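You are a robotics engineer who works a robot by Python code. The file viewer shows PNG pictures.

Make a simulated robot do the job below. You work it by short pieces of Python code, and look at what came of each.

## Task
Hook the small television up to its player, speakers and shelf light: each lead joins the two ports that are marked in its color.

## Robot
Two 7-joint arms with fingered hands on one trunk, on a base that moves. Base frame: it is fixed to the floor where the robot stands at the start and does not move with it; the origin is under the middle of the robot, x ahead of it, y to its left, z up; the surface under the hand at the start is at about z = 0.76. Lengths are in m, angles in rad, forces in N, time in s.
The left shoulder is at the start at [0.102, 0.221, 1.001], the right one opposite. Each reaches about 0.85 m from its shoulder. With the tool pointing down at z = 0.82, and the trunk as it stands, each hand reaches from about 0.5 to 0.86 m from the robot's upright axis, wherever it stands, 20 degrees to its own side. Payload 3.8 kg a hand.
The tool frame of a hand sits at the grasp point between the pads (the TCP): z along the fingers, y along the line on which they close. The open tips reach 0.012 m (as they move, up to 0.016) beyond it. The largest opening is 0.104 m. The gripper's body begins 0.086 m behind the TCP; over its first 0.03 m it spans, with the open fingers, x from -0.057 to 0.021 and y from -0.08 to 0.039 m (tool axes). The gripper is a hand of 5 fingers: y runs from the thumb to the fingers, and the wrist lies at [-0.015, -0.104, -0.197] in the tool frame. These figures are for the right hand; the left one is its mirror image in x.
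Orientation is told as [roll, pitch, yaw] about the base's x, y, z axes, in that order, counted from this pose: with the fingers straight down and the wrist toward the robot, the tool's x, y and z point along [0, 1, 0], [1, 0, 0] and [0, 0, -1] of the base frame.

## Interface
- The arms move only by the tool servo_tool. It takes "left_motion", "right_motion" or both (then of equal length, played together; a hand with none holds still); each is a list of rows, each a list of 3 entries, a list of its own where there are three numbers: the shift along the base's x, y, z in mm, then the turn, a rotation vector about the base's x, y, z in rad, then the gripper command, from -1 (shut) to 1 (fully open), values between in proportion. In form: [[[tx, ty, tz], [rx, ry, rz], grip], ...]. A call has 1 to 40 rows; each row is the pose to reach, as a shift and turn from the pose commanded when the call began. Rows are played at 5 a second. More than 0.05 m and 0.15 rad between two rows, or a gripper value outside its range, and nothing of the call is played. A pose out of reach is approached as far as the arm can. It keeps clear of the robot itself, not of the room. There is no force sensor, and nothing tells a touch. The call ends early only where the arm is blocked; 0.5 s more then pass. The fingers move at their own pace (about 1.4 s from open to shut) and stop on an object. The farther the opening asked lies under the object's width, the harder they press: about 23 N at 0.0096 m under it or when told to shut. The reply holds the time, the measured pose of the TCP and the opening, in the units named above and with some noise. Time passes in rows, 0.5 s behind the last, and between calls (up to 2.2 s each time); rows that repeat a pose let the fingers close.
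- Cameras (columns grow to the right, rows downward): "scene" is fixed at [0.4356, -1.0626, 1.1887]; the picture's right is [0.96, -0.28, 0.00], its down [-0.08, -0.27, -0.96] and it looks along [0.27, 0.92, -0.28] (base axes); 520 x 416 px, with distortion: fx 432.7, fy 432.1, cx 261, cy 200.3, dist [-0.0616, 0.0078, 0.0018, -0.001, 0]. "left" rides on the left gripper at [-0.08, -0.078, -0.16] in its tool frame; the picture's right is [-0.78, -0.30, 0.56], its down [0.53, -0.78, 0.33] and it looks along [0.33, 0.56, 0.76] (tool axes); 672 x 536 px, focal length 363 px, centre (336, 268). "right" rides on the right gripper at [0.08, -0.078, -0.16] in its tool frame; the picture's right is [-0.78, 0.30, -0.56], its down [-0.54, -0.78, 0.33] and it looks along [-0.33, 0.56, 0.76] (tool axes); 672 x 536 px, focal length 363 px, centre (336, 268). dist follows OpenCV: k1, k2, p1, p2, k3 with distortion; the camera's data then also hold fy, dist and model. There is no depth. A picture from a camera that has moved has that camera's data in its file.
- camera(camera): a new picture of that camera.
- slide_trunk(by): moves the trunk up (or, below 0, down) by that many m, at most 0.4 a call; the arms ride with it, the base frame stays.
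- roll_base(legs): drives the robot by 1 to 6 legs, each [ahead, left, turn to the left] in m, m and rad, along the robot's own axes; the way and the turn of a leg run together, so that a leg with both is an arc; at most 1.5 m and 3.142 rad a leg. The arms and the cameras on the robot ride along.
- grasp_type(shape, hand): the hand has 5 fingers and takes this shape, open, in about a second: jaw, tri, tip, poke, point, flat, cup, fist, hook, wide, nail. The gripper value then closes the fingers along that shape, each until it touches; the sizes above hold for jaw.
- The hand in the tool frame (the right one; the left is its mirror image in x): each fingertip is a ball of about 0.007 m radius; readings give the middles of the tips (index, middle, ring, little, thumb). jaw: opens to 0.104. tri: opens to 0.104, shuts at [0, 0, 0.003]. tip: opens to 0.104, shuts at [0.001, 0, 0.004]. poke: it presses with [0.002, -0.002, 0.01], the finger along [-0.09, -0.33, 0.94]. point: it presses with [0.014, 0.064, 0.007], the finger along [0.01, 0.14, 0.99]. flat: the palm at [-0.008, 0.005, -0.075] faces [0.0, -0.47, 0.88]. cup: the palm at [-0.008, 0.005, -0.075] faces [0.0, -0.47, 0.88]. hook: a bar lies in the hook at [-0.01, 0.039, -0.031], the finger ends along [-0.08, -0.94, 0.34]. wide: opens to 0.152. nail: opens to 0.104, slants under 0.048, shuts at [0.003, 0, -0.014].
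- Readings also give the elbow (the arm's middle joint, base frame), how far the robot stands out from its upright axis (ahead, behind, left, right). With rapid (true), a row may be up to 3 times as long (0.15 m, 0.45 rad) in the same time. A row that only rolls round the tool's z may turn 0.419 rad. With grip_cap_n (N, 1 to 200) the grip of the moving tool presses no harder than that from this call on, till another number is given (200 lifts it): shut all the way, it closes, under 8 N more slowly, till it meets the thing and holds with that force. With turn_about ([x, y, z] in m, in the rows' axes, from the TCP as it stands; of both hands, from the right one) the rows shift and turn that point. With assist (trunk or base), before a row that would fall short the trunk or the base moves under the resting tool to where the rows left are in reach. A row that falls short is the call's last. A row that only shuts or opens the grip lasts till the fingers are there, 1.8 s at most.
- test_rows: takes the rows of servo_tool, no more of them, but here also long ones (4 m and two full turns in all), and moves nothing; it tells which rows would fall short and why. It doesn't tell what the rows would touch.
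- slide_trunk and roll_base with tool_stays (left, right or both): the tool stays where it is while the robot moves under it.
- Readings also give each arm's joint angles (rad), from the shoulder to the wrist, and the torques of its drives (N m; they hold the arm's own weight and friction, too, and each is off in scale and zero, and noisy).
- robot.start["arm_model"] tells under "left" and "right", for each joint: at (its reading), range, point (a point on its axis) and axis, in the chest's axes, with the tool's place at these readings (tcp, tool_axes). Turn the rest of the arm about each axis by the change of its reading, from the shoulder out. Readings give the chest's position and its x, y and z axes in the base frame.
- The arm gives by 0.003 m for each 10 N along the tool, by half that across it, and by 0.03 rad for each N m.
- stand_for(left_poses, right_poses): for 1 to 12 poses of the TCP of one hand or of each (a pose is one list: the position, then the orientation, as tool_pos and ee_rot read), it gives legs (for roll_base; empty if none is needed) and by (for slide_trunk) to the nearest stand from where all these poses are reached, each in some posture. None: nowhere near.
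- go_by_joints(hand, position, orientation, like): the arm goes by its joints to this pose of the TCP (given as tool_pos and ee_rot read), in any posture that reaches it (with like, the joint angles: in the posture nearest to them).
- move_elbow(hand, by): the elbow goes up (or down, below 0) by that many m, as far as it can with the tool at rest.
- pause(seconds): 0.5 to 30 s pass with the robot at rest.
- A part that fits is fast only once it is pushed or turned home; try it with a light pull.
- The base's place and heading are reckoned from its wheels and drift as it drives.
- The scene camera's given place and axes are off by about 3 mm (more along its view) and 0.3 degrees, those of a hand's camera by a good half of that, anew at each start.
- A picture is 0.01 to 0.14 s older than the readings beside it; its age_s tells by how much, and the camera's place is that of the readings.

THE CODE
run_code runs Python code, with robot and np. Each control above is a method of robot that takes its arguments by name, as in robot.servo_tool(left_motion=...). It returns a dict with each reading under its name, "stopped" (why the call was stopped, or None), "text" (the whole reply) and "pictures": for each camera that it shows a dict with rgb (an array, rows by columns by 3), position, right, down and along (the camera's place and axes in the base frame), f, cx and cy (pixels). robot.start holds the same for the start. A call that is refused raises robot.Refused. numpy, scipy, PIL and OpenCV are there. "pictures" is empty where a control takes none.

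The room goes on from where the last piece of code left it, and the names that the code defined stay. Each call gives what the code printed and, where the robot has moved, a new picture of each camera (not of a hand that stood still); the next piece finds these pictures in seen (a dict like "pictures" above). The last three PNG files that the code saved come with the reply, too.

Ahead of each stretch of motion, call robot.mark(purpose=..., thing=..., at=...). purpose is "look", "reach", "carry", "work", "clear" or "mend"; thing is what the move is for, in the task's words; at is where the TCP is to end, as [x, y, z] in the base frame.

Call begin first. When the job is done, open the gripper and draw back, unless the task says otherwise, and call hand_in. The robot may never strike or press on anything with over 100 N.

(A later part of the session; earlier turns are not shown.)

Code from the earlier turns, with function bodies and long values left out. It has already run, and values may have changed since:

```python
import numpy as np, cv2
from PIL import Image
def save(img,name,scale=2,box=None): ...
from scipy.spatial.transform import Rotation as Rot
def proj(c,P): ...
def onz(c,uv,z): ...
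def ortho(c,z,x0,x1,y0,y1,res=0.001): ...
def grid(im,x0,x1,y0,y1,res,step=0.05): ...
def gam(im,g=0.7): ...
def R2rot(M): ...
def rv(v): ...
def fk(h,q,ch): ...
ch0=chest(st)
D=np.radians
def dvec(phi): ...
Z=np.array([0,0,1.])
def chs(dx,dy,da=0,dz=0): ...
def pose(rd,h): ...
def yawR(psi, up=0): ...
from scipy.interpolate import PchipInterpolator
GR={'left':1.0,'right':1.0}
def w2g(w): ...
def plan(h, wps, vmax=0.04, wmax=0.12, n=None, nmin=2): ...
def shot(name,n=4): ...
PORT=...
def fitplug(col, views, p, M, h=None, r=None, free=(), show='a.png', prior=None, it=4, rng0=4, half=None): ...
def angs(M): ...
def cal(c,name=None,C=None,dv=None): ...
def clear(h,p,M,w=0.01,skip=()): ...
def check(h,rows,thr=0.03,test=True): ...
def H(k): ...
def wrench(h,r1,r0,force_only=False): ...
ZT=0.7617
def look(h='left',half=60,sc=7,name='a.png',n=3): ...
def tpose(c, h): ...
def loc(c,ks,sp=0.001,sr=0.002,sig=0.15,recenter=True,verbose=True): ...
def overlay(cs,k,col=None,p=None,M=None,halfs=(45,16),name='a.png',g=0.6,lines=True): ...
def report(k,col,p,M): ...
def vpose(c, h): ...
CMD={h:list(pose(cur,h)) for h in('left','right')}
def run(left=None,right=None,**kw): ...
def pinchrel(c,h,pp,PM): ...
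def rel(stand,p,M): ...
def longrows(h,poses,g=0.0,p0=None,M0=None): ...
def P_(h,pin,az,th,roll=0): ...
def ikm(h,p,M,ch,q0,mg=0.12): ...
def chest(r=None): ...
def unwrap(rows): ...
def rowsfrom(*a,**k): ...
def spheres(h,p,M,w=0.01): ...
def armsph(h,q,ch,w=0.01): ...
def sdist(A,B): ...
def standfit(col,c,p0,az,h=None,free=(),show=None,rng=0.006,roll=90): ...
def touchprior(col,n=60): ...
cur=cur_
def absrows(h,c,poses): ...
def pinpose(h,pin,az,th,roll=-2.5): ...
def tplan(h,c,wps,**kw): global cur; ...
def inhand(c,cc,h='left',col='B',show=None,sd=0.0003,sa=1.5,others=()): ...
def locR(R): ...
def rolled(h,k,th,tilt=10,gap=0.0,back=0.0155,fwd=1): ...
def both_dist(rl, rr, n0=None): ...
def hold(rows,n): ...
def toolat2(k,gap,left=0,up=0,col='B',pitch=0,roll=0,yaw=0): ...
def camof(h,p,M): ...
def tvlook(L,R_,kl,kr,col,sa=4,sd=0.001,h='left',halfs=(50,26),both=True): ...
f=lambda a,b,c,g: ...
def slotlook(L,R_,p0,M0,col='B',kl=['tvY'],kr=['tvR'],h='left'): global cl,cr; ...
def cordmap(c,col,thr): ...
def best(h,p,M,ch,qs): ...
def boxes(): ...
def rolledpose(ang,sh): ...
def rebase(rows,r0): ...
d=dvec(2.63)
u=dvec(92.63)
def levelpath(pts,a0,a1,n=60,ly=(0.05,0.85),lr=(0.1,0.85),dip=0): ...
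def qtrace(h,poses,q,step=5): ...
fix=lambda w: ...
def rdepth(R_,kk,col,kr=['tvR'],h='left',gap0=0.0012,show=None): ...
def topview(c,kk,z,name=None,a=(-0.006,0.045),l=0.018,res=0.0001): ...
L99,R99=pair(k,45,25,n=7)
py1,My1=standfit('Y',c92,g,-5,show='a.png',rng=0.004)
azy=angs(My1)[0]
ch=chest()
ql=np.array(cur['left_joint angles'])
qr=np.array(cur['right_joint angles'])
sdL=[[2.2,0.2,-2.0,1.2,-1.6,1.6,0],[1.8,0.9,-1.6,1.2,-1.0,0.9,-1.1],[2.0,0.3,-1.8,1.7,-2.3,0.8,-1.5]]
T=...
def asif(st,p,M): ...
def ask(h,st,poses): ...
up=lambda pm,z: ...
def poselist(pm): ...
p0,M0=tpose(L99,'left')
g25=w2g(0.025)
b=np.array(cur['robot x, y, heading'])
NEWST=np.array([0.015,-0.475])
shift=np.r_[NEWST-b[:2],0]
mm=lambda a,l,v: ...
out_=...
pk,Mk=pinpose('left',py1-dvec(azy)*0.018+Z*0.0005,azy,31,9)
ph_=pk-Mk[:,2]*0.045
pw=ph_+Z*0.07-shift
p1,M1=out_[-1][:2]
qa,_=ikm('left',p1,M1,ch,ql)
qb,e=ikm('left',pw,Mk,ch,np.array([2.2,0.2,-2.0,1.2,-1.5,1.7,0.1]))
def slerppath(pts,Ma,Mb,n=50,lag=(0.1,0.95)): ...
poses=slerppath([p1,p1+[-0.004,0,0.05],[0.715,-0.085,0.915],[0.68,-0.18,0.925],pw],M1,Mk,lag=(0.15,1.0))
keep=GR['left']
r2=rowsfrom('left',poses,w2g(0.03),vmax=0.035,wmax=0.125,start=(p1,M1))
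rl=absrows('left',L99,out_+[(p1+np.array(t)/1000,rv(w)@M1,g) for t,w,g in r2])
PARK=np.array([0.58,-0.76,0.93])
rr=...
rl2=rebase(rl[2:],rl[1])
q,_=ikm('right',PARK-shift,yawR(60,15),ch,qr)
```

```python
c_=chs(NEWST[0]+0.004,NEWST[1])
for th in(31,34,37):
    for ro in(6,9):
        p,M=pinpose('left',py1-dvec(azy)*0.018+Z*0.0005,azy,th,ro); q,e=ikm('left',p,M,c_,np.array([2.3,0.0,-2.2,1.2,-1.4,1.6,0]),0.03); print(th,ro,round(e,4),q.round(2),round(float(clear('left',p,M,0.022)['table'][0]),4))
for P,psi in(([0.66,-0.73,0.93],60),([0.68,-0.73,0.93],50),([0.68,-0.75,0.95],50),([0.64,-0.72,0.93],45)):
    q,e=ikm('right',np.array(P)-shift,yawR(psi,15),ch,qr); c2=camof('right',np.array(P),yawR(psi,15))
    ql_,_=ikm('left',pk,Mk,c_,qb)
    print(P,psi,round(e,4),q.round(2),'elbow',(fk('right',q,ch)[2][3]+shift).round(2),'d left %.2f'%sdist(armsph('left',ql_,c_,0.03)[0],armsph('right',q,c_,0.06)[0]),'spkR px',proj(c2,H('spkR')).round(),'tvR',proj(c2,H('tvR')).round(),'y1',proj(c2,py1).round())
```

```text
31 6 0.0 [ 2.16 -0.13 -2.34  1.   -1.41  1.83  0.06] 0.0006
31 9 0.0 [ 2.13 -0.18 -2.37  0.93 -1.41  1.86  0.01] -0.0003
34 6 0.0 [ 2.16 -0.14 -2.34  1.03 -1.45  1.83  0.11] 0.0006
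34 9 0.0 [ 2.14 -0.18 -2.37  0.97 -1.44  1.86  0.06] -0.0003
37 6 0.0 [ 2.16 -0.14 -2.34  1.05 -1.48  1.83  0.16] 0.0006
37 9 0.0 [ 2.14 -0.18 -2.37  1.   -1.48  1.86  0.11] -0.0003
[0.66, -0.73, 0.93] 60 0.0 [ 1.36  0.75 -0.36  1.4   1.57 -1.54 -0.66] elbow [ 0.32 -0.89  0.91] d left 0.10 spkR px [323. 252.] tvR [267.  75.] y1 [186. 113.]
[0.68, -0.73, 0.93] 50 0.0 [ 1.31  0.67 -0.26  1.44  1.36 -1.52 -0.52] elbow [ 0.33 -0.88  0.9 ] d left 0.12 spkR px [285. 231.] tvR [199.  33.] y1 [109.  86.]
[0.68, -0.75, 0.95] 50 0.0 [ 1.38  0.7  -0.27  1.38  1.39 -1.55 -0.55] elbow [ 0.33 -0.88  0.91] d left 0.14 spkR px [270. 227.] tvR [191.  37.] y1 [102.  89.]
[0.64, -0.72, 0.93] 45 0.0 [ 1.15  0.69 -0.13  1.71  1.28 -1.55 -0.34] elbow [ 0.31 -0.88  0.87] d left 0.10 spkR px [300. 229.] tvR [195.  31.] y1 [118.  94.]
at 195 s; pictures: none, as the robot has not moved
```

```python
PARK=np.array([0.68,-0.73,0.93]); MPARK=yawR(52,15)
pk,Mk=pinpose('left',py1-dvec(azy)*0.018+Z*0.0005,azy,34,7.5); ph_=pk-Mk[:,2]*0.045; pw=ph_+Z*0.06-shift
poses=slerppath([p1,p1+[-0.004,0,0.05],[0.715,-0.085,0.915],[0.68,-0.18,0.92],pw],M1,Mk,lag=(0.15,1.0))
keep=GR['left']; GR['left']=g25; r2=rowsfrom('left',poses,w2g(0.03),vmax=0.035,wmax=0.125,start=(p1,M1)); GR['left']=keep
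rl=absrows('left',L99,out_+[(p1+np.array(t)/1000,rv(w)@M1,g) for t,w,g in r2]); rl2=rebase(rl[2:],rl[1])
rr=hold(plan('right',[(np.array([0.68,-0.48,0.925]),yawR(45,15),None),(PARK-shift,MPARK,None)],vmax=0.028),len(rl2))
check('left',rl,test=False); check('right',rr,thr=0.08,test=False); both_dist(rl2,rr); print({a:round(float(b_[0]),3) for a,b_ in clear('right',PARK,MPARK,0.06).items() if b_[0]<0.12})
t=robot.test_rows(left_motion=rl2,right_motion=rr)['text'].split('\n')[:-1]; print(t)
if not any('short' in x for x in t):
    robot.mark(purpose='clear',thing='yellow lead plug in the TV',at=[float(a) for a in p1])
    r=run(left=rl[:2]); print(cur['left_fingertips'])
    f_=np.array(cur['left_fingertips']); print('tips apart',f_[0,1]-f_[4,1])
    if f_[0,1]-f_[4,1]>0.025:
        robot.mark(purpose='reach',thing='the other plug of the yellow lead',at=[float(a) for a in pw])
        r=run(left=rl2,right=rr); L100=shot('left'); R100=shot('right')
```

```text
24 rows; clearance {'light': (0.0205, 'part', 14, 'row', 7), 'tvbase': (0.0011, 'part', 0, 'row', 0), 'table': (0.002, 'part', 8, 'row', 1), 'lighttop': (0.0291, 'part', 14, 'row', 8)}
22 rows; clearance {}
arm distance [0.22 0.24 0.26 0.28 0.3  0.32 0.34 0.35 0.36 0.36 0.37 0.38 0.38 0.37 0.35 0.31 0.27 0.23 0.19 0.15 0.13 0.12]
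end q [ 2.38 -0.13 -2.28  1.14 -1.34  1.96  0.07] [ 1.32  0.64 -0.22  1.41  1.34 -1.57 -0.57]
{}
['every row is in reach', 'left fingertips at the last pose, as now bent (base frame): [[0.637, -0.261, 0.873], [0.612, -0.3, 0.917], [0.597, -0.31, 0.914], [0.587, -0.318, 0.911], [0.642, -0.281, 0.869]]']
t 195.7 stopped None
left [ 0.7825 -0.0541  0.8035] [0.062 1.459 2.189] w 0.019 q [ 1.68  0.82 -1.36  0.78 -0.94  1.16 -1.26] tau [15.34  2.27  5.89  0.88  0.75 -0.15 -0.01]
["left joints allow a turn about the tool's z of: [1.571, -0.175]"]
 meas-cmd [-1.2  1.1  1.3 -1.5  3.7  1.7]
[[-0.0013, 0.0172, 0.0037], [0.0081, -0.0015, -0.0578], [0.0247, -0.0048, -0.065], [0.0372, -0.0057, -0.0707], [0.0039, -0.0124, 0.0019]]
tips apart 0.0296
t 201.2 stopped None
left [ 0.6428 -0.2717  0.8734] [-0.582 -0.136  2.123] w 0.0303 q [ 2.31 -0.09 -2.18  1.11 -1.45  2.02  0.06] tau [15.6   3.16  4.72 -4.25 -0.6   0.82  0.02]
right [ 0.6894 -0.619   0.9275] [ 0.008 -0.267  0.908] w 0.0602 q [ 1.34  0.73 -0.35  1.4   1.46 -1.48 -0.56] tau [15.04  3.57  6.83  3.99  0.56  0.73 -0.14]
["left joints allow a turn about the tool's z of: [2.967, -2.967]", "right joints allow a turn about the tool's z of: [3.316, -1.047]"]
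 meas-cmd [-1.   0.7  0.3 -0.   4.6  5.4]
 meas-cmd [-0.6 -0.4 -1.4  6.6 -0.3  2.6]
at 201 s; pictures: scene, right, left
```

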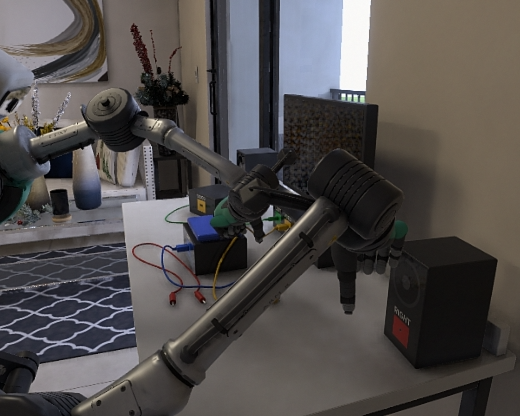

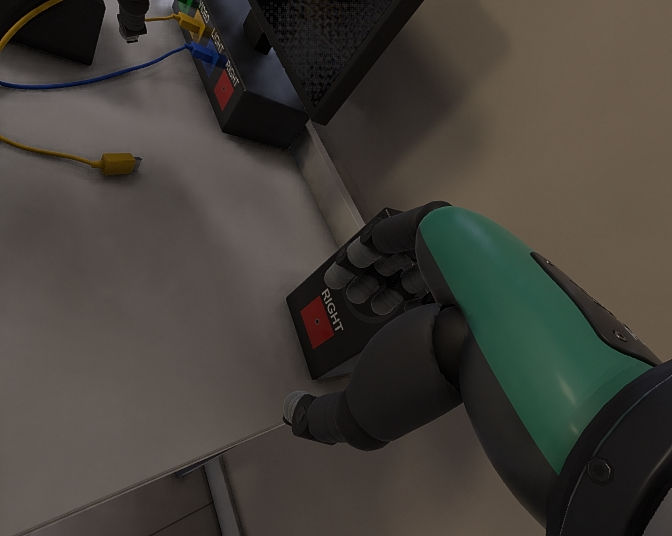

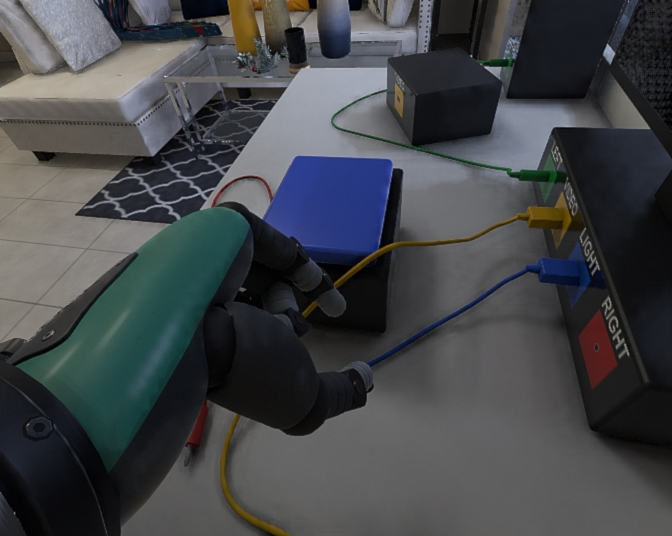

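```python
c100=loc(R100,['tvR'],sp=0.003,sr=0.004); print(PORT['spkR'])
robot.mark(purpose='reach',thing='the other plug of the yellow lead',at=[float(a) for a in pw+shift])
r=robot.roll_base(legs=[[float(shift[0]),float(shift[1]),0.0]]); cur=r; print(r['stopped'],r['robot x, y, heading'],r['stands out'])
for h_ in('left','right'): CMD[h_]=list(pose(cur,h_))
L101=shot('left'); R101=shot('right')
```

```text
right dv [ 1.   1.4 -2.4 -1.   2.6  1.1] res [-0.05 -0.07 -0.04 -0.08 -0.05 -0.06 -0.06 -0.05] e [np.float64(0.02)]
[array([ 0.8106, -0.5614,  0.798 ]), np.float64(-2.511292355842377)]
None [0.0187, -0.4817, -0.002] [0.725, 0.343, 0.302, 0.479]
at 203 s; pictures: scene, right, left
```

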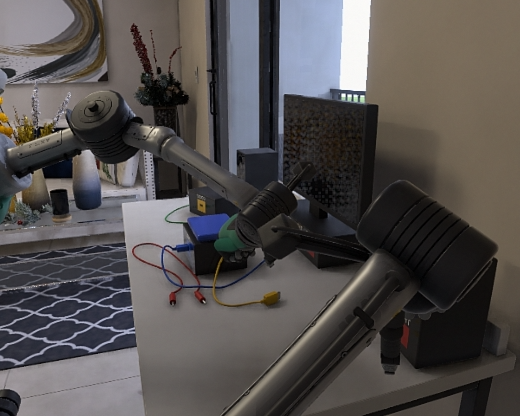

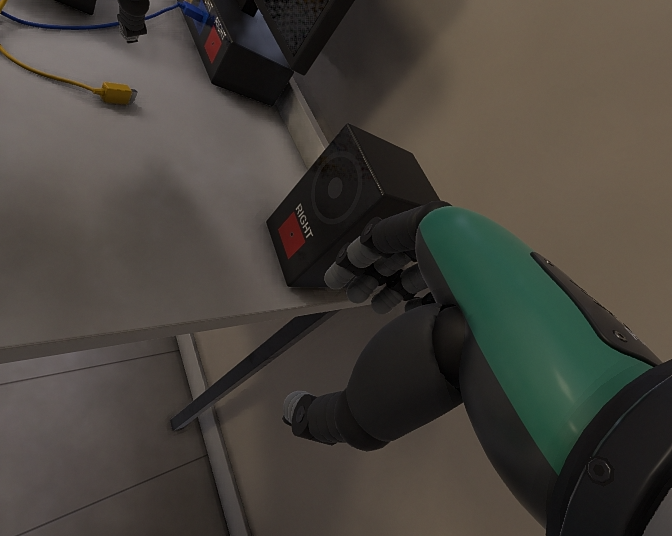

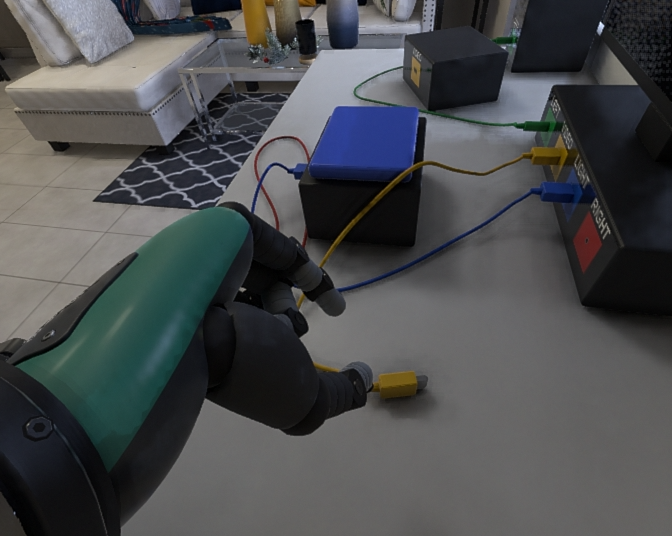

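```python
loc(L101,['tvR'],sp=0.003,sr=0.004); dv101=L101.pop('dv')
cc=cal(L101); g=onz(cc,(416,383),ZT+0.0095)
py1,My1=standfit('Y',cc,g,25,h='left',show='a.png',rng=0.004); azy=angs(My1)[0]
ch=chest(); ql=np.array(cur['left_joint angles'])
pk,Mk=pinpose('left',py1-dvec(azy)*0.019+Z*0.0005,azy,33,7.5)
rows=tplan('left',L101,[(pk-Mk[:,2]*0.03+Z*0.01,Mk,w2g(0.03))],vmax=0.02); check('left',rows)
for th in(30,33,36):
    p,M=rolled('left','player',th,6,0.0,0.016); q,e=ikm('left',p,M,ch,np.array([2.3,1.5,-2.0,1.0,-1.0,1.0,-1.1]),0.05); print(th,round(e,4),q.round(2),fk('left',q,ch)[2][[3,5]].round(2).tolist())
```

```text
left dv [-1.9  1.8 -2.3  0.9  1.8  1.5] res [-0.05  0.01 -0.   -0.09  0.04 -0.11 -0.   -0.02] e [np.float64(0.02)]
plug [ 0.6737 -0.3512  0.7712] az 19.2 el 0.0 roll 90.0 n [80] med res 0.00 px sd mm [0.08 0.13 0.06] deg [0.3 0.5 0.2] {}
6 rows; clearance {}
['every row is in reach']
30 0.0 [ 1.7   1.22 -1.74  0.35 -0.4   1.37 -1.71] [[0.25, 0.01, 0.97], [0.43, 0.28, 0.92]]
33 0.0 [ 1.83  1.34 -1.9   0.59 -0.37  1.22 -1.65] [[0.21, 0.02, 0.99], [0.42, 0.27, 0.92]]
36 0.0 [ 1.93  1.41 -1.99  0.73 -0.39  1.11 -1.59] [[0.2, 0.03, 0.99], [0.42, 0.26, 0.92]]
at 203 s; pictures: scene, a.png
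```

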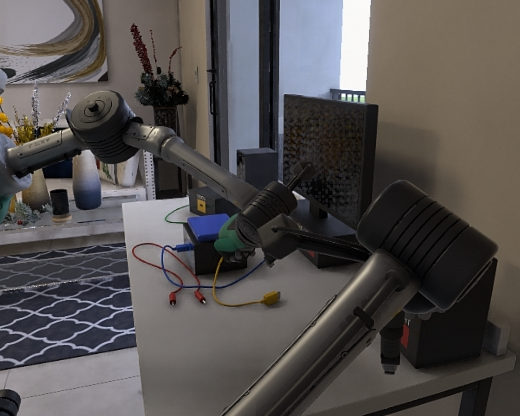

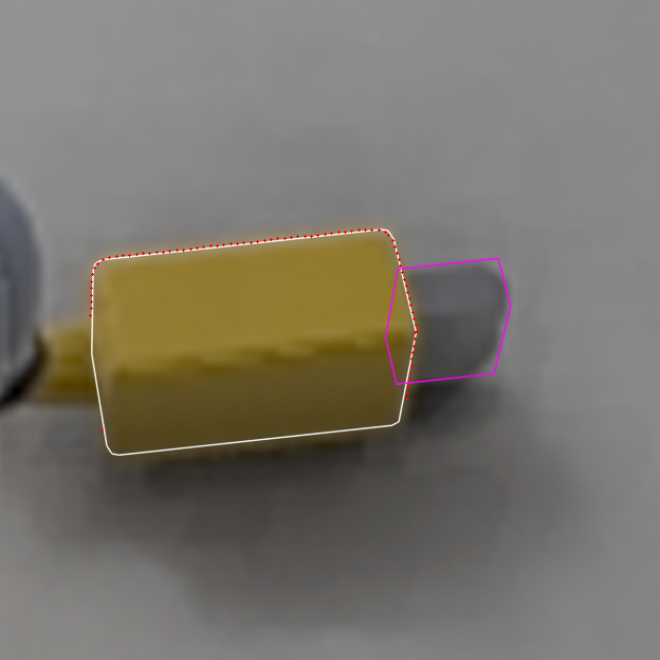

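```python
pk,Mk=pinpose('left',py1-dvec(azy)*0.019+Z*0.001,azy,36,7.5)
rows=tplan('left',L101,[(pk+Z*0.025-dvec(azy)*0.006,Mk,w2g(0.03)),(pk,Mk,w2g(0.026))],vmax=0.02); check('left',rows)
robot.mark(purpose='reach',thing='the other plug of the yellow lead',at=[float(a) for a in pk])
pre=cur; r=run(left=rows)
L102=look('left',60,7); print(cur['left_fingertips'])
p_,M_=standfit('Y',cal(L102),py1,azy,h='left',show='c.png',rng=0.003); pinchrel(L102,'left',p_,M_)
```

```text
8 rows; clearance {'table': (-0.0003, 'part', 0, 'row', 7)}
['every row is in reach']
t 205.3 stopped None
left [ 0.6535 -0.3613  0.7744] [-0.629 -0.132  1.902] w 0.0269 q [ 2.15  0.02 -2.22  1.29 -1.73  1.81  0.1 ] tau [14.93  1.48  4.51 -2.66 -0.38  0.68 -0.03]
["left joints allow a turn about the tool's z of: [2.967, -3.142]"]
 meas-cmd [-0.   0.   0.   0.9 -0.4 -3.1]
[[0.0005, 0.0194, 0.0043], [0.0088, -0.0042, -0.0463], [0.0251, -0.0064, -0.0566], [0.037, -0.0078, -0.0621], [0.0004, -0.0201, 0.0027]]
plug [ 0.6737 -0.3517  0.7712] az 19.9 el 0.0 roll 89.6 n [186] med res 0.07 px sd mm [0.05 0.07 0.06] deg [0.2 0.3 0.2] {}
pinch in the plug frame [-18.8   0.2  -0.1] tips [[-18.4, 2.0, -19.4], [-19.9, -2.2, 19.9]]
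at 205 s; pictures: scene, left, a.png, c.png
```

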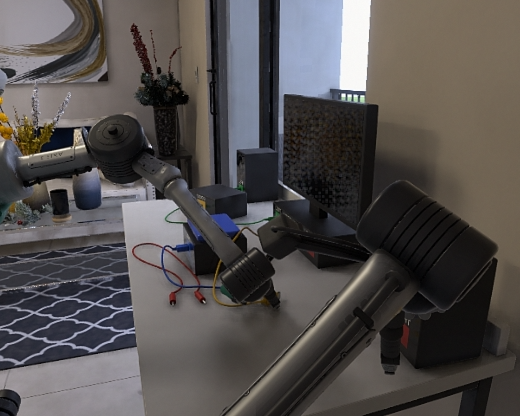

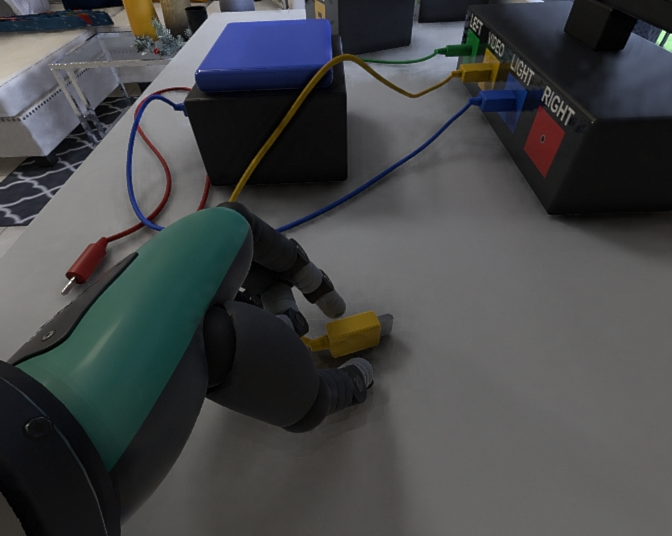

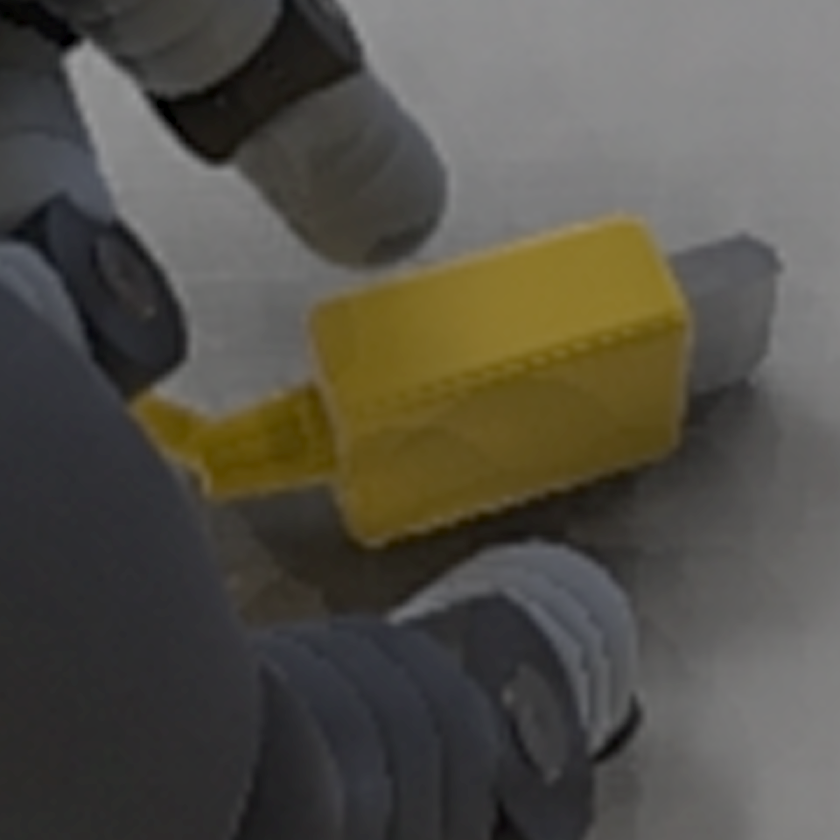

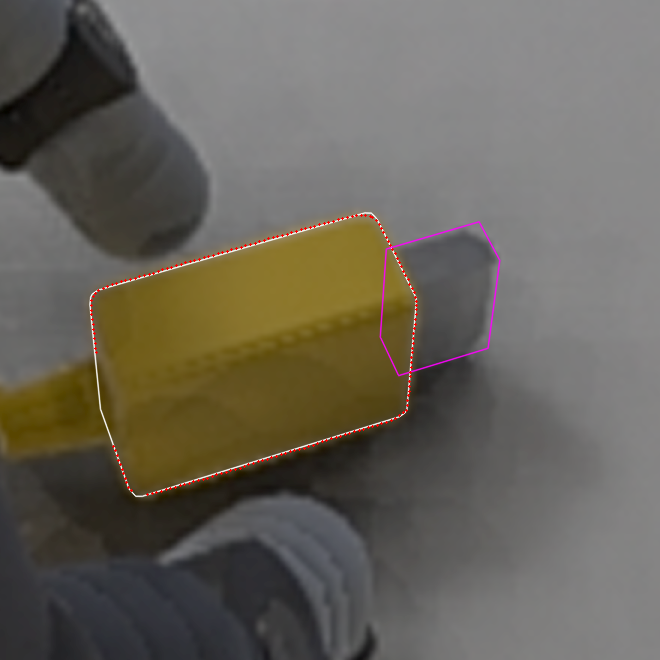

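```python
sh=[float(a) for a in dvec(azy)*1.0]
r=run(left=[[sh,[0,0,0],w2g(0.02)],[sh,[0,0,0],w2g(0.014)],[sh,[0,0,0],-1]],grip_cap_n=18)
L103=look('left',60,7); print(cur['left_fingertips'])
p_,M_=fitplug('Y',[cal(L103)],p_,M_,'left',cur,prior=touchprior('Y'),show='c.png'); pinchrel(L103,'left',p_,M_)
pt,Mt=tpose(L103,'left'); PT=Mt.T@(p_-pt); MT=Mt.T@M_; print(PT,MT); print(wrench('left',cur,L102['cur'],True))
```

```text
t 207.6 stopped None
left [ 0.6555 -0.3611  0.7742] [-0.629 -0.134  1.902] w 0.0121 q [ 2.15  0.02 -2.22  1.29 -1.74  1.81  0.1 ] tau [15.79  0.86  4.66 -2.59 -0.42  0.84 -0.05]
["left joints allow a turn about the tool's z of: [2.967, -3.142]"]
 meas-cmd [ 1.  -0.1 -0.2  2.8  0.3 -3.1]
[[-0.0009, 0.0093, 0.0024], [0.008, -0.002, -0.0592], [0.0247, -0.0052, -0.0656], [0.0368, -0.0061, -0.0711], [0.0007, -0.011, 0.0021]]
plug [ 0.6738 -0.3561  0.7715] az 14.0 el -0.0 roll 94.6 n [83] med res 0.02 px sd mm [0.07 0.15 0.12] deg [1.  0.8 0.7] {}
pinch in the plug frame [-17.7  -0.4  -2. ] tips [[-18.4, 1.5, -11.1], [-18.1, -0.3, 9.2]]
[-0.0146 -0.0035  0.0132] [[-0.8121 -0.5821  0.0402]
 [-0.0872  0.0529 -0.9948]
 [ 0.577  -0.8114 -0.0937]]
[ 0.7562  0.558  -1.3853]
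at 208 s; pictures: scene, left, a.png, c.png
```

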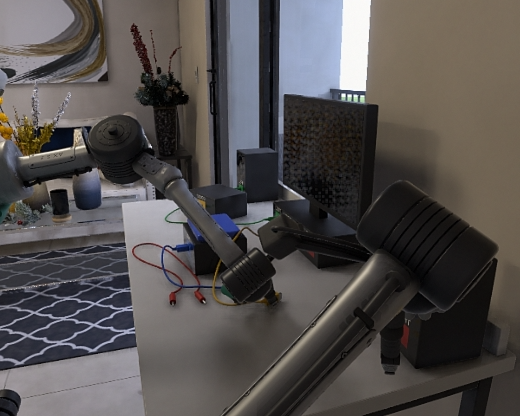

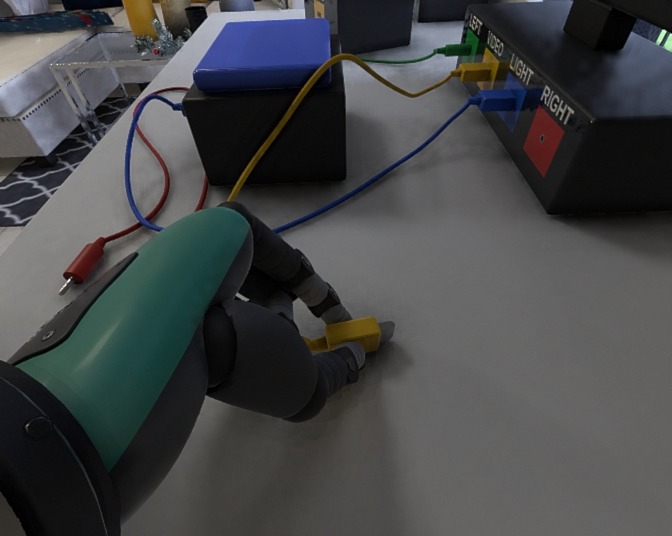

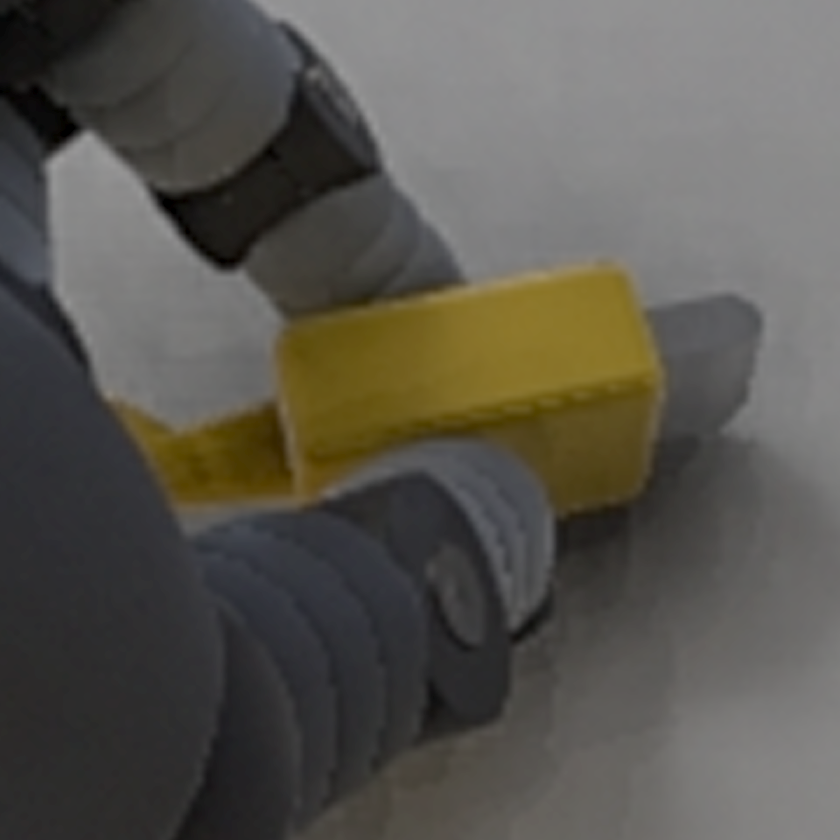

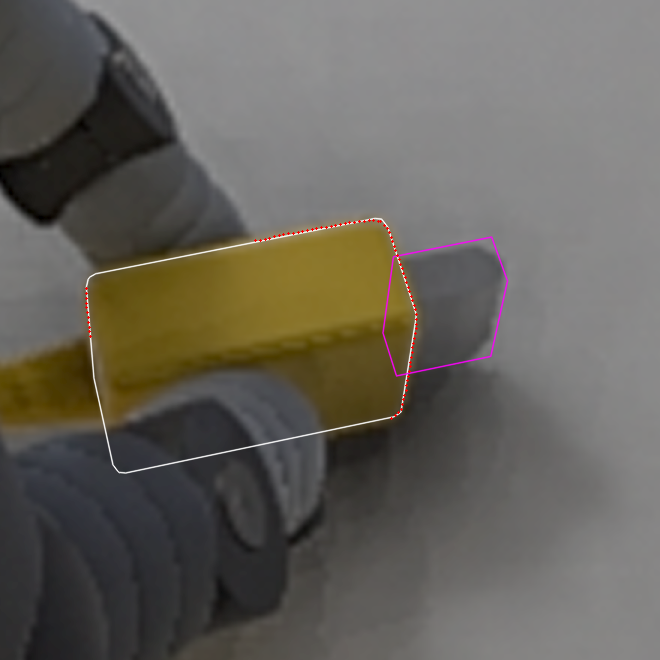

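```python
k='player'; d=dvec(PORT[k][1]); u=dvec(PORT[k][1]+90)
im=grid(gam(ortho(cal(L100),ZT+0.002,0.42,0.82,-0.1,0.36,0.0005)),0.42,0.82,-0.1,0.36,0.0005)
pf,Mf=toolat2(k,-0.004,0,0,'Y',roll=1.5); S_=spheres('left',pf,Mf,0.008)
for s_ in S_:
    if s_[2]-s_[3]<ZT+0.02: cv2.circle(im,(int((0.36-s_[1])/0.0005),int((0.82-s_[0])/0.0005)),int(s_[3]/0.0005),(255,0,255),1); print((s_[:2]).round(3),'%.1f'%((s_[2]-s_[3]-ZT)*1000))
Image.fromarray(im).save('a.png')
pe,Me=toolat2(k,0.022,0,0.035,'Y',roll=1.5)
pts=[pt,pt+[-0.008,0,0.06],[0.615,-0.335,0.95],[0.555,-0.24,1.05],[0.50,-0.06,1.07],[0.50,0.09,1.0],[0.535,0.155,0.90],pe]
poses=levelpath(pts,angs(Mt@MT),(PORT[k][1],0,1.5),ly=(0.1,0.85),lr=(0.05,0.7),dip=0)
qtrace('left',poses,np.array(cur['left_joint angles']))
rl=rowsfrom('left',poses,-1,vmax=0.036,wmax=0.13,start=(pt,Mt)); check('left',rl)
print([round(float(np.linalg.norm(p-[0.76,-0.064,0.8])),2) for p,M in poses[::5]])
```

```text
[0.589 0.18 ] 19.8
[0.576 0.188] 9.0
[0.555 0.203] 1.8
[0.537 0.216] 4.3
[0.521 0.229] 4.6
[0.55  0.188] 1.9
[0.537 0.176] 4.8
[0.52  0.167] 12.5
[0.492 0.182] 14.2
4 0.0 [ 2.29  0.11 -2.12  1.42 -1.69  1.88  0.07] elbow [ 0.4  -0.25  1.1 ] {}
9 0.0 [ 2.38  0.33 -1.93  1.59 -1.68  1.95  0.08] elbow [ 0.38 -0.19  1.13] {}
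14 0.0 [ 2.46  0.56 -1.77  1.75 -1.62  1.96  0.1 ] elbow [ 0.35 -0.13  1.14] {}
19 0.0 [ 2.49  0.86 -1.59  1.88 -1.55  1.95  0.08] elbow [ 0.3  -0.06  1.12] {}
24 0.0 [ 2.5   1.18 -1.49  1.99 -1.46  1.85  0.03] elbow [0.23 0.   1.08] {}
29 0.0 [ 2.5   1.49 -1.42  2.02 -1.36  1.75 -0.11] elbow [0.16 0.03 1.04] {}
34 0.0 [ 2.5   1.7  -1.42  1.91 -1.26  1.66 -0.3 ] elbow [0.11 0.04 1.  ] {}
39 0.0 [ 2.51  1.81 -1.5   1.73 -1.18  1.59 -0.5 ] elbow [0.09 0.03 0.98] {}
44 0.0 [ 2.44  1.84 -1.55  1.54 -1.14  1.54 -0.72] elbow [0.08 0.03 0.98] {}
49 0.0 [ 2.34  1.82 -1.61  1.36 -1.09  1.46 -0.91] elbow [0.08 0.03 0.98] {}
54 0.0 [ 2.14  1.71 -1.68  1.14 -0.92  1.32 -1.14] elbow [0.11 0.04 1.  ] {}
59 0.0 [ 1.94  1.56 -1.77  0.93 -0.67  1.21 -1.36] elbow [0.15 0.03 1.  ] {'player': 0.041, 'table': 0.037}
29 rows; clearance {'table': (0.0138, 'part', 0, 'row', 0)}
['every row is in reach']
[0.31, 0.32, 0.34, 0.35, 0.37, 0.37, 0.37, 0.37, 0.37, 0.36, 0.35, 0.33]
at 208 s; pictures: scene, a.png
```

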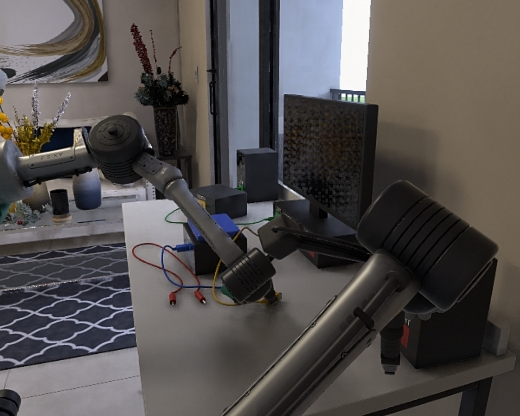

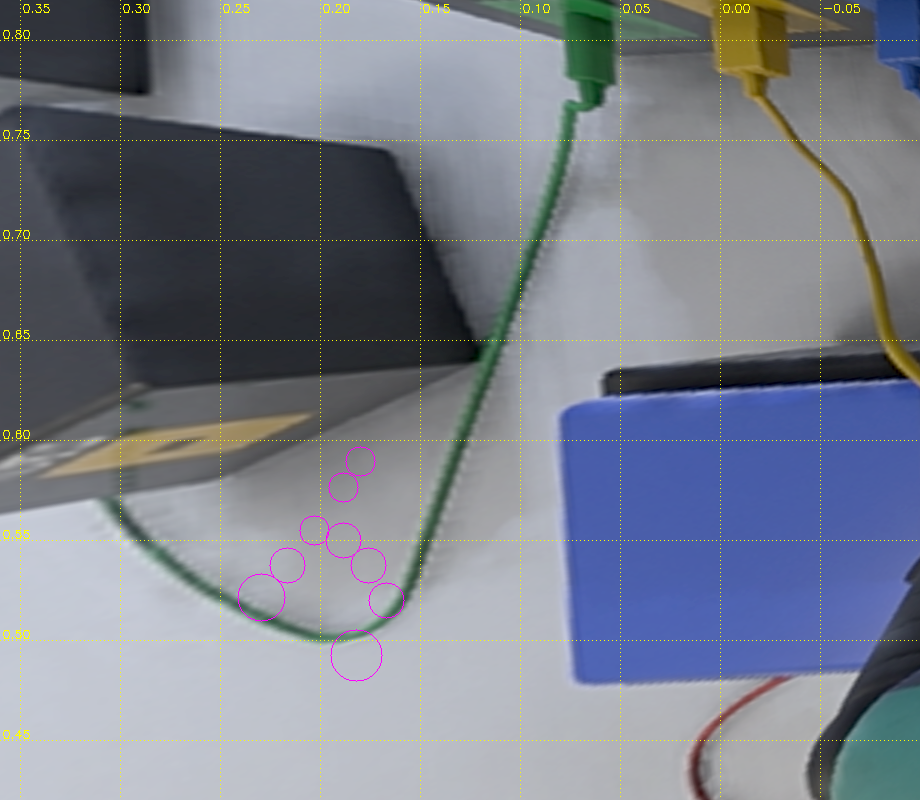

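```python
robot.mark(purpose='carry',thing='yellow lead plug to the player',at=[float(a) for a in pe])
r=run(left=rl)
L104=look('left',90,5,n=4); S104=shot('scene'); save(gam(S104['rgb']),'b.png',5,(110,140,330,320))
```

```text
t 213.9 stopped None
left [0.5621 0.1697 0.8336] [0.236 1.448 2.845] w 0.0123 q [ 2.26  1.56 -2.08  0.93 -0.68  1.22 -1.35] tau [ 6.48 -6.54  7.44 -0.6   0.65 -0.19  0.03]
["left joints allow a turn about the tool's z of: [1.571, -0.349]"]
 meas-cmd [-0.5  1.2 -0.1  1.3  4.5 -4.2]
at 214 s; pictures: scene, left, a.png, b.png
```

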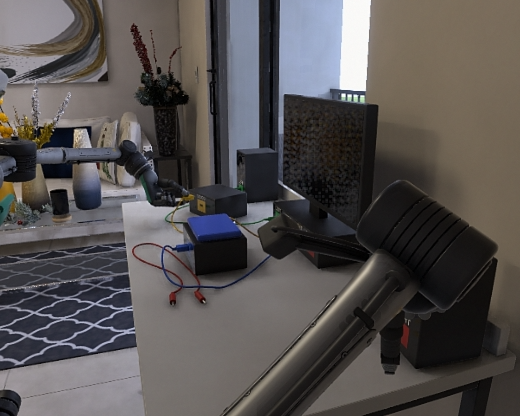

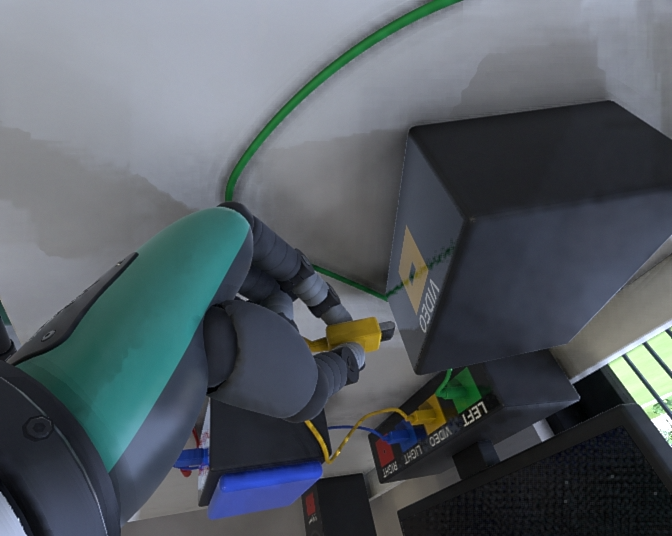

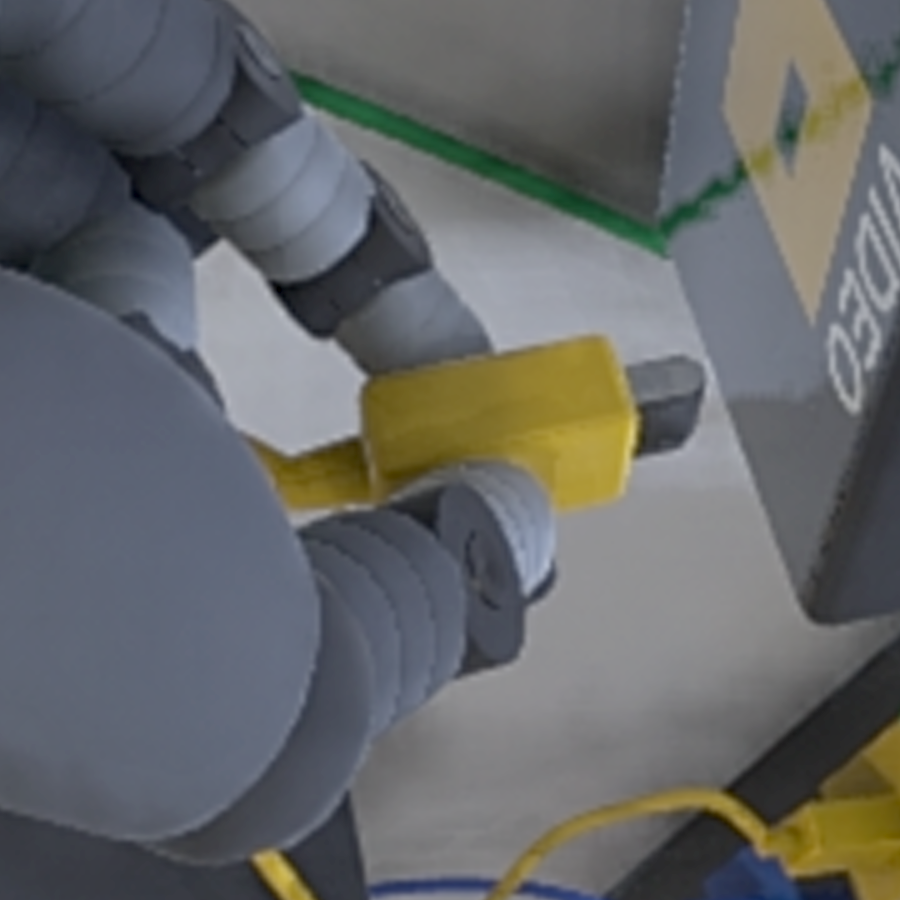

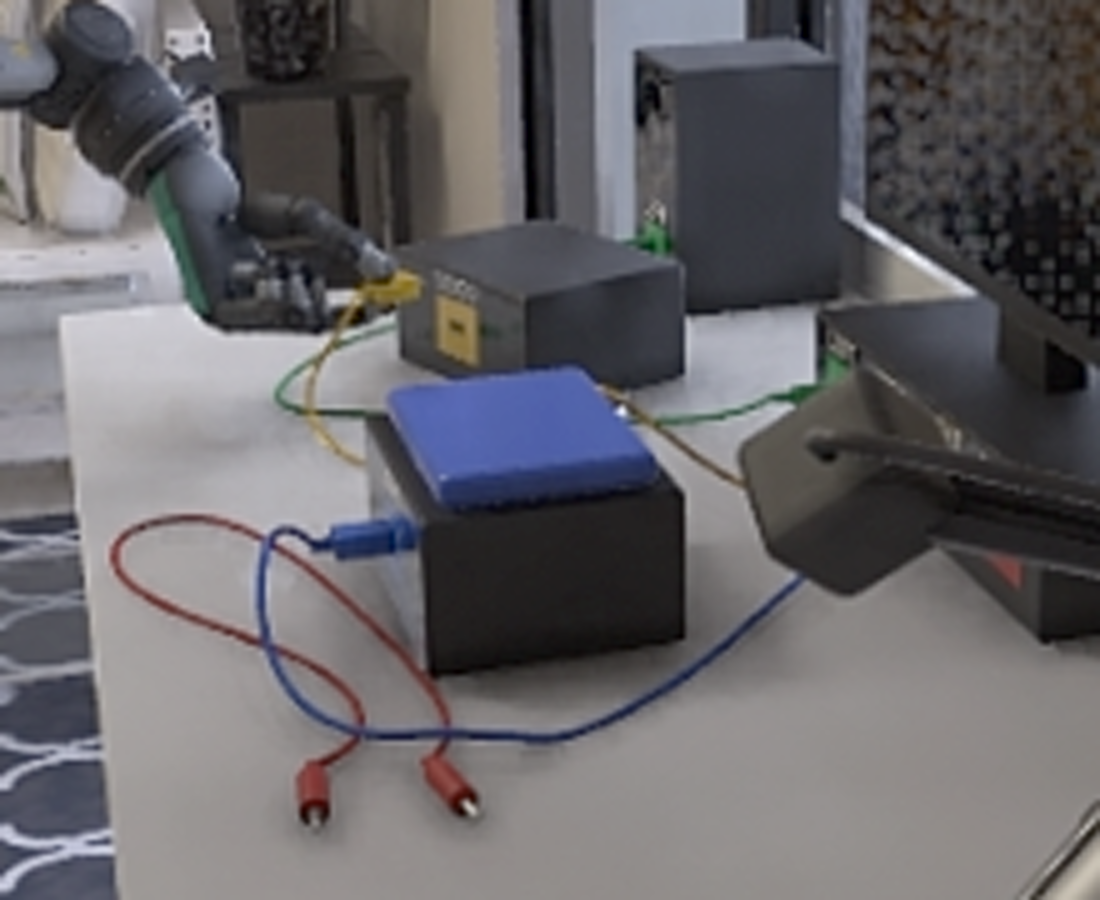

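```python
cl=loc(L104,['player'],sp=0.003,sr=0.004)
pp,PM=inhand(L104,cl,'left','Y',sd=0.0003,sa=8,show='b.png'); report(k,'Y',pp,PM)
cl2=loc(dict(L104),['player','tvR','spkR'],sp=0.003,sr=0.004)
overlay([cl,cl2],k,'Y',pp,PM,halfs=(70,70),name='a.png')
pv,Mv=vpose(L104,'left'); print(Mv.T@(pp-pv)); print(Mv.T@PM)
```

```text
left dv [-0.7  2.4  0.3  0.5 -0.6  1.6] res [ 0.    0.01 -0.03  0.01 -0.03  0.03 -0.    0.03] e [np.float64(0.05)]
plug [0.5807 0.175  0.8351] az 23.8 el -0.5 roll 2.9 n [128] med res 0.05 px sd mm [0.08 0.09 0.07] deg [0.4 0.4 0.6] {}
in hand shift [ 0.36 -0.12  0.36] [ 1.2  0.1 -0.4]
tip: gap 23.02 left -0.54 up 35.09 mm; yaw -0.4 pitch -0.5 roll 2.9
left dv [-0.2  2.2  1.1  1.3  1.   1.7] res [-0.01 -0.   -0.03 -0.04 -0.08  0.06 -0.03  0.02  0.1  -0.39 -0.19 -2.6   0.16 -0.38  0.94  0.72 -0.34  0.11 -0.35 -0.11  0.11  0.14  0.27 -0.03] e [np.float64(0.05), np.float64(0.24), np.float64(0.06)]
[-0.0148 -0.0039  0.0135]
[[-0.808  -0.5869  0.0514]
 [-0.0861  0.0313 -0.9958]
 [ 0.5828 -0.8091 -0.0759]]
at 214 s; pictures: b.png, a.png
```

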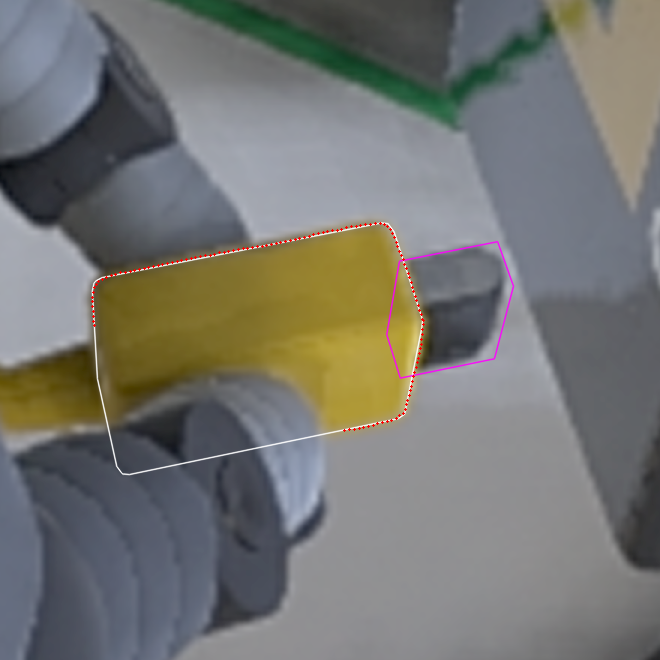

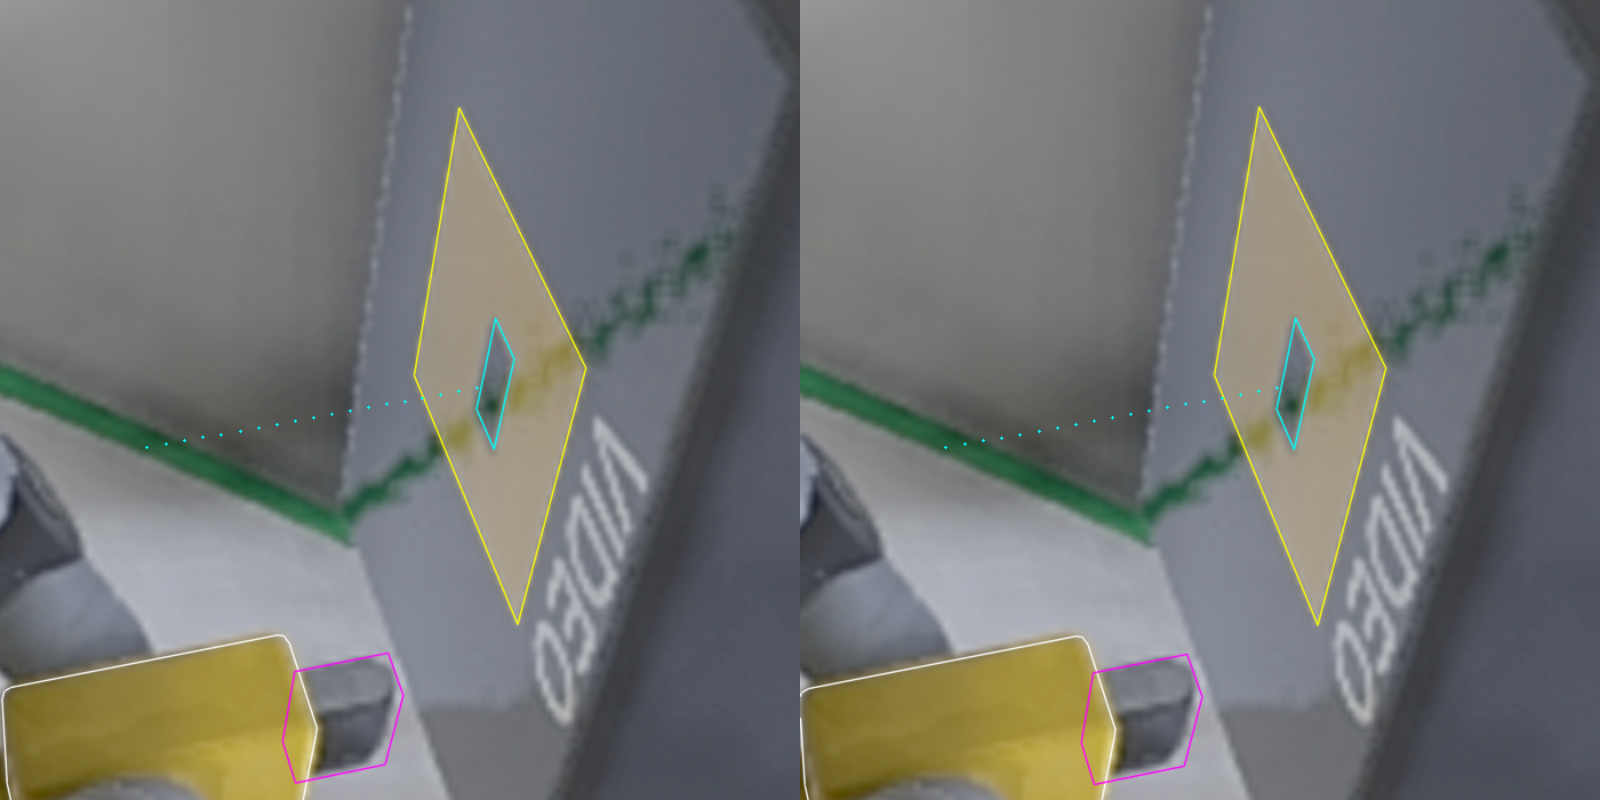

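```python
ry=(pp-cl['position']); ry/=np.linalg.norm(ry); pp=pp+ry*0.0025; report(k,'Y',pp,PM)
PT=Mv.T@(pp-pv); MT=Mv.T@PM; pt,Mt=tpose(L104,'left'); fix=lambda w:(w[0]-pv+pt,w[1]@Mv.T@Mt,-1)
w1=toolat2(k,0.012,0,0.010,'Y',roll=3,pitch=-1.5); w2=toolat2(k,0.005,0,0.0008,'Y',roll=3,pitch=-1.5)
print({a:(round(float(b_[0]),4),b_[1]) for a,b_ in clear('left',*w2,0.007).items() if b_[0]<0.035})
rl=tplan('left',L104,[fix(w1),fix(w2)],vmax=0.012); check('left',rl)
robot.mark(purpose='carry',thing='yellow lead plug to the player',at=[float(a) for a in w2[0]])
pre=cur; r=run(left=rl); print(wrench('left',cur,pre,True))
L105=shot('left',5); S105=shot('scene',10)
cl=loc(L105,['player'],sp=0.003,sr=0.004); cs=loc(S105,['player'],sp=0.003,sr=0.004)
pp,PM=inhand(L105,cl,'left','Y',sd=0.0002,sa=6); report(k,'Y',pp,PM)
overlay([cl,cs],k,'Y',pp,PM,halfs=(45,12),name='a.png')
```

```text
tip: gap 22.55 left -2.70 up 33.92 mm; yaw -0.4 pitch -0.5 roll 2.9
{'player': (0.0238, 0), 'table': (0.0051, 12)}
6 rows; clearance {'player': (0.0227, 'part', 0, 'row', 5), 'table': (0.0051, 'part', 8, 'row', 5)}
['every row is in reach']
t 215.7 stopped None
left [0.5777 0.1807 0.802 ] [0.31  1.438 2.932] w 0.0123 q [ 2.08  1.41 -2.14  0.73 -0.43  1.21 -1.49] tau [ 7.47 -3.81  5.52 -2.91  0.88  0.08  0.  ]
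["left joints allow a turn about the tool's z of: [1.222, -0.175]"]
 meas-cmd [ 0.2  2.8  0.9 -0.3 -0.8  2.5]
[ 6.0475 -1.7145 -4.0684]
left dv [-3.   1.8  0.1  0.3 -2.2  3.4] res [ 0.08  0.08 -0.08 -0.07 -0.13 -0.01  0.02  0.12] e [np.float64(0.05)]
scene dv [-0.8 -0.2  0.4  1.2 -0.5  0.2] res [-0.13  0.28  0.2   3.52  0.03  0.17 -0.55  0.06] e [np.float64(0.12)]
plug [0.597  0.1843 0.8019] az 24.4 el -4.5 roll 2.4 n [71] med res 0.02 px sd mm [0.08 0.08 0.07] deg [0.5 0.7 0.6] {}
in hand shift [ 0.06  0.16 -0.29] [-0.3  3.3 -0.1]
tip: gap 4.38 left 1.36 up 1.25 mm; yaw 0.2 pitch -4.5 roll 2.4
at 216 s; pictures: scene, left, a.png
```

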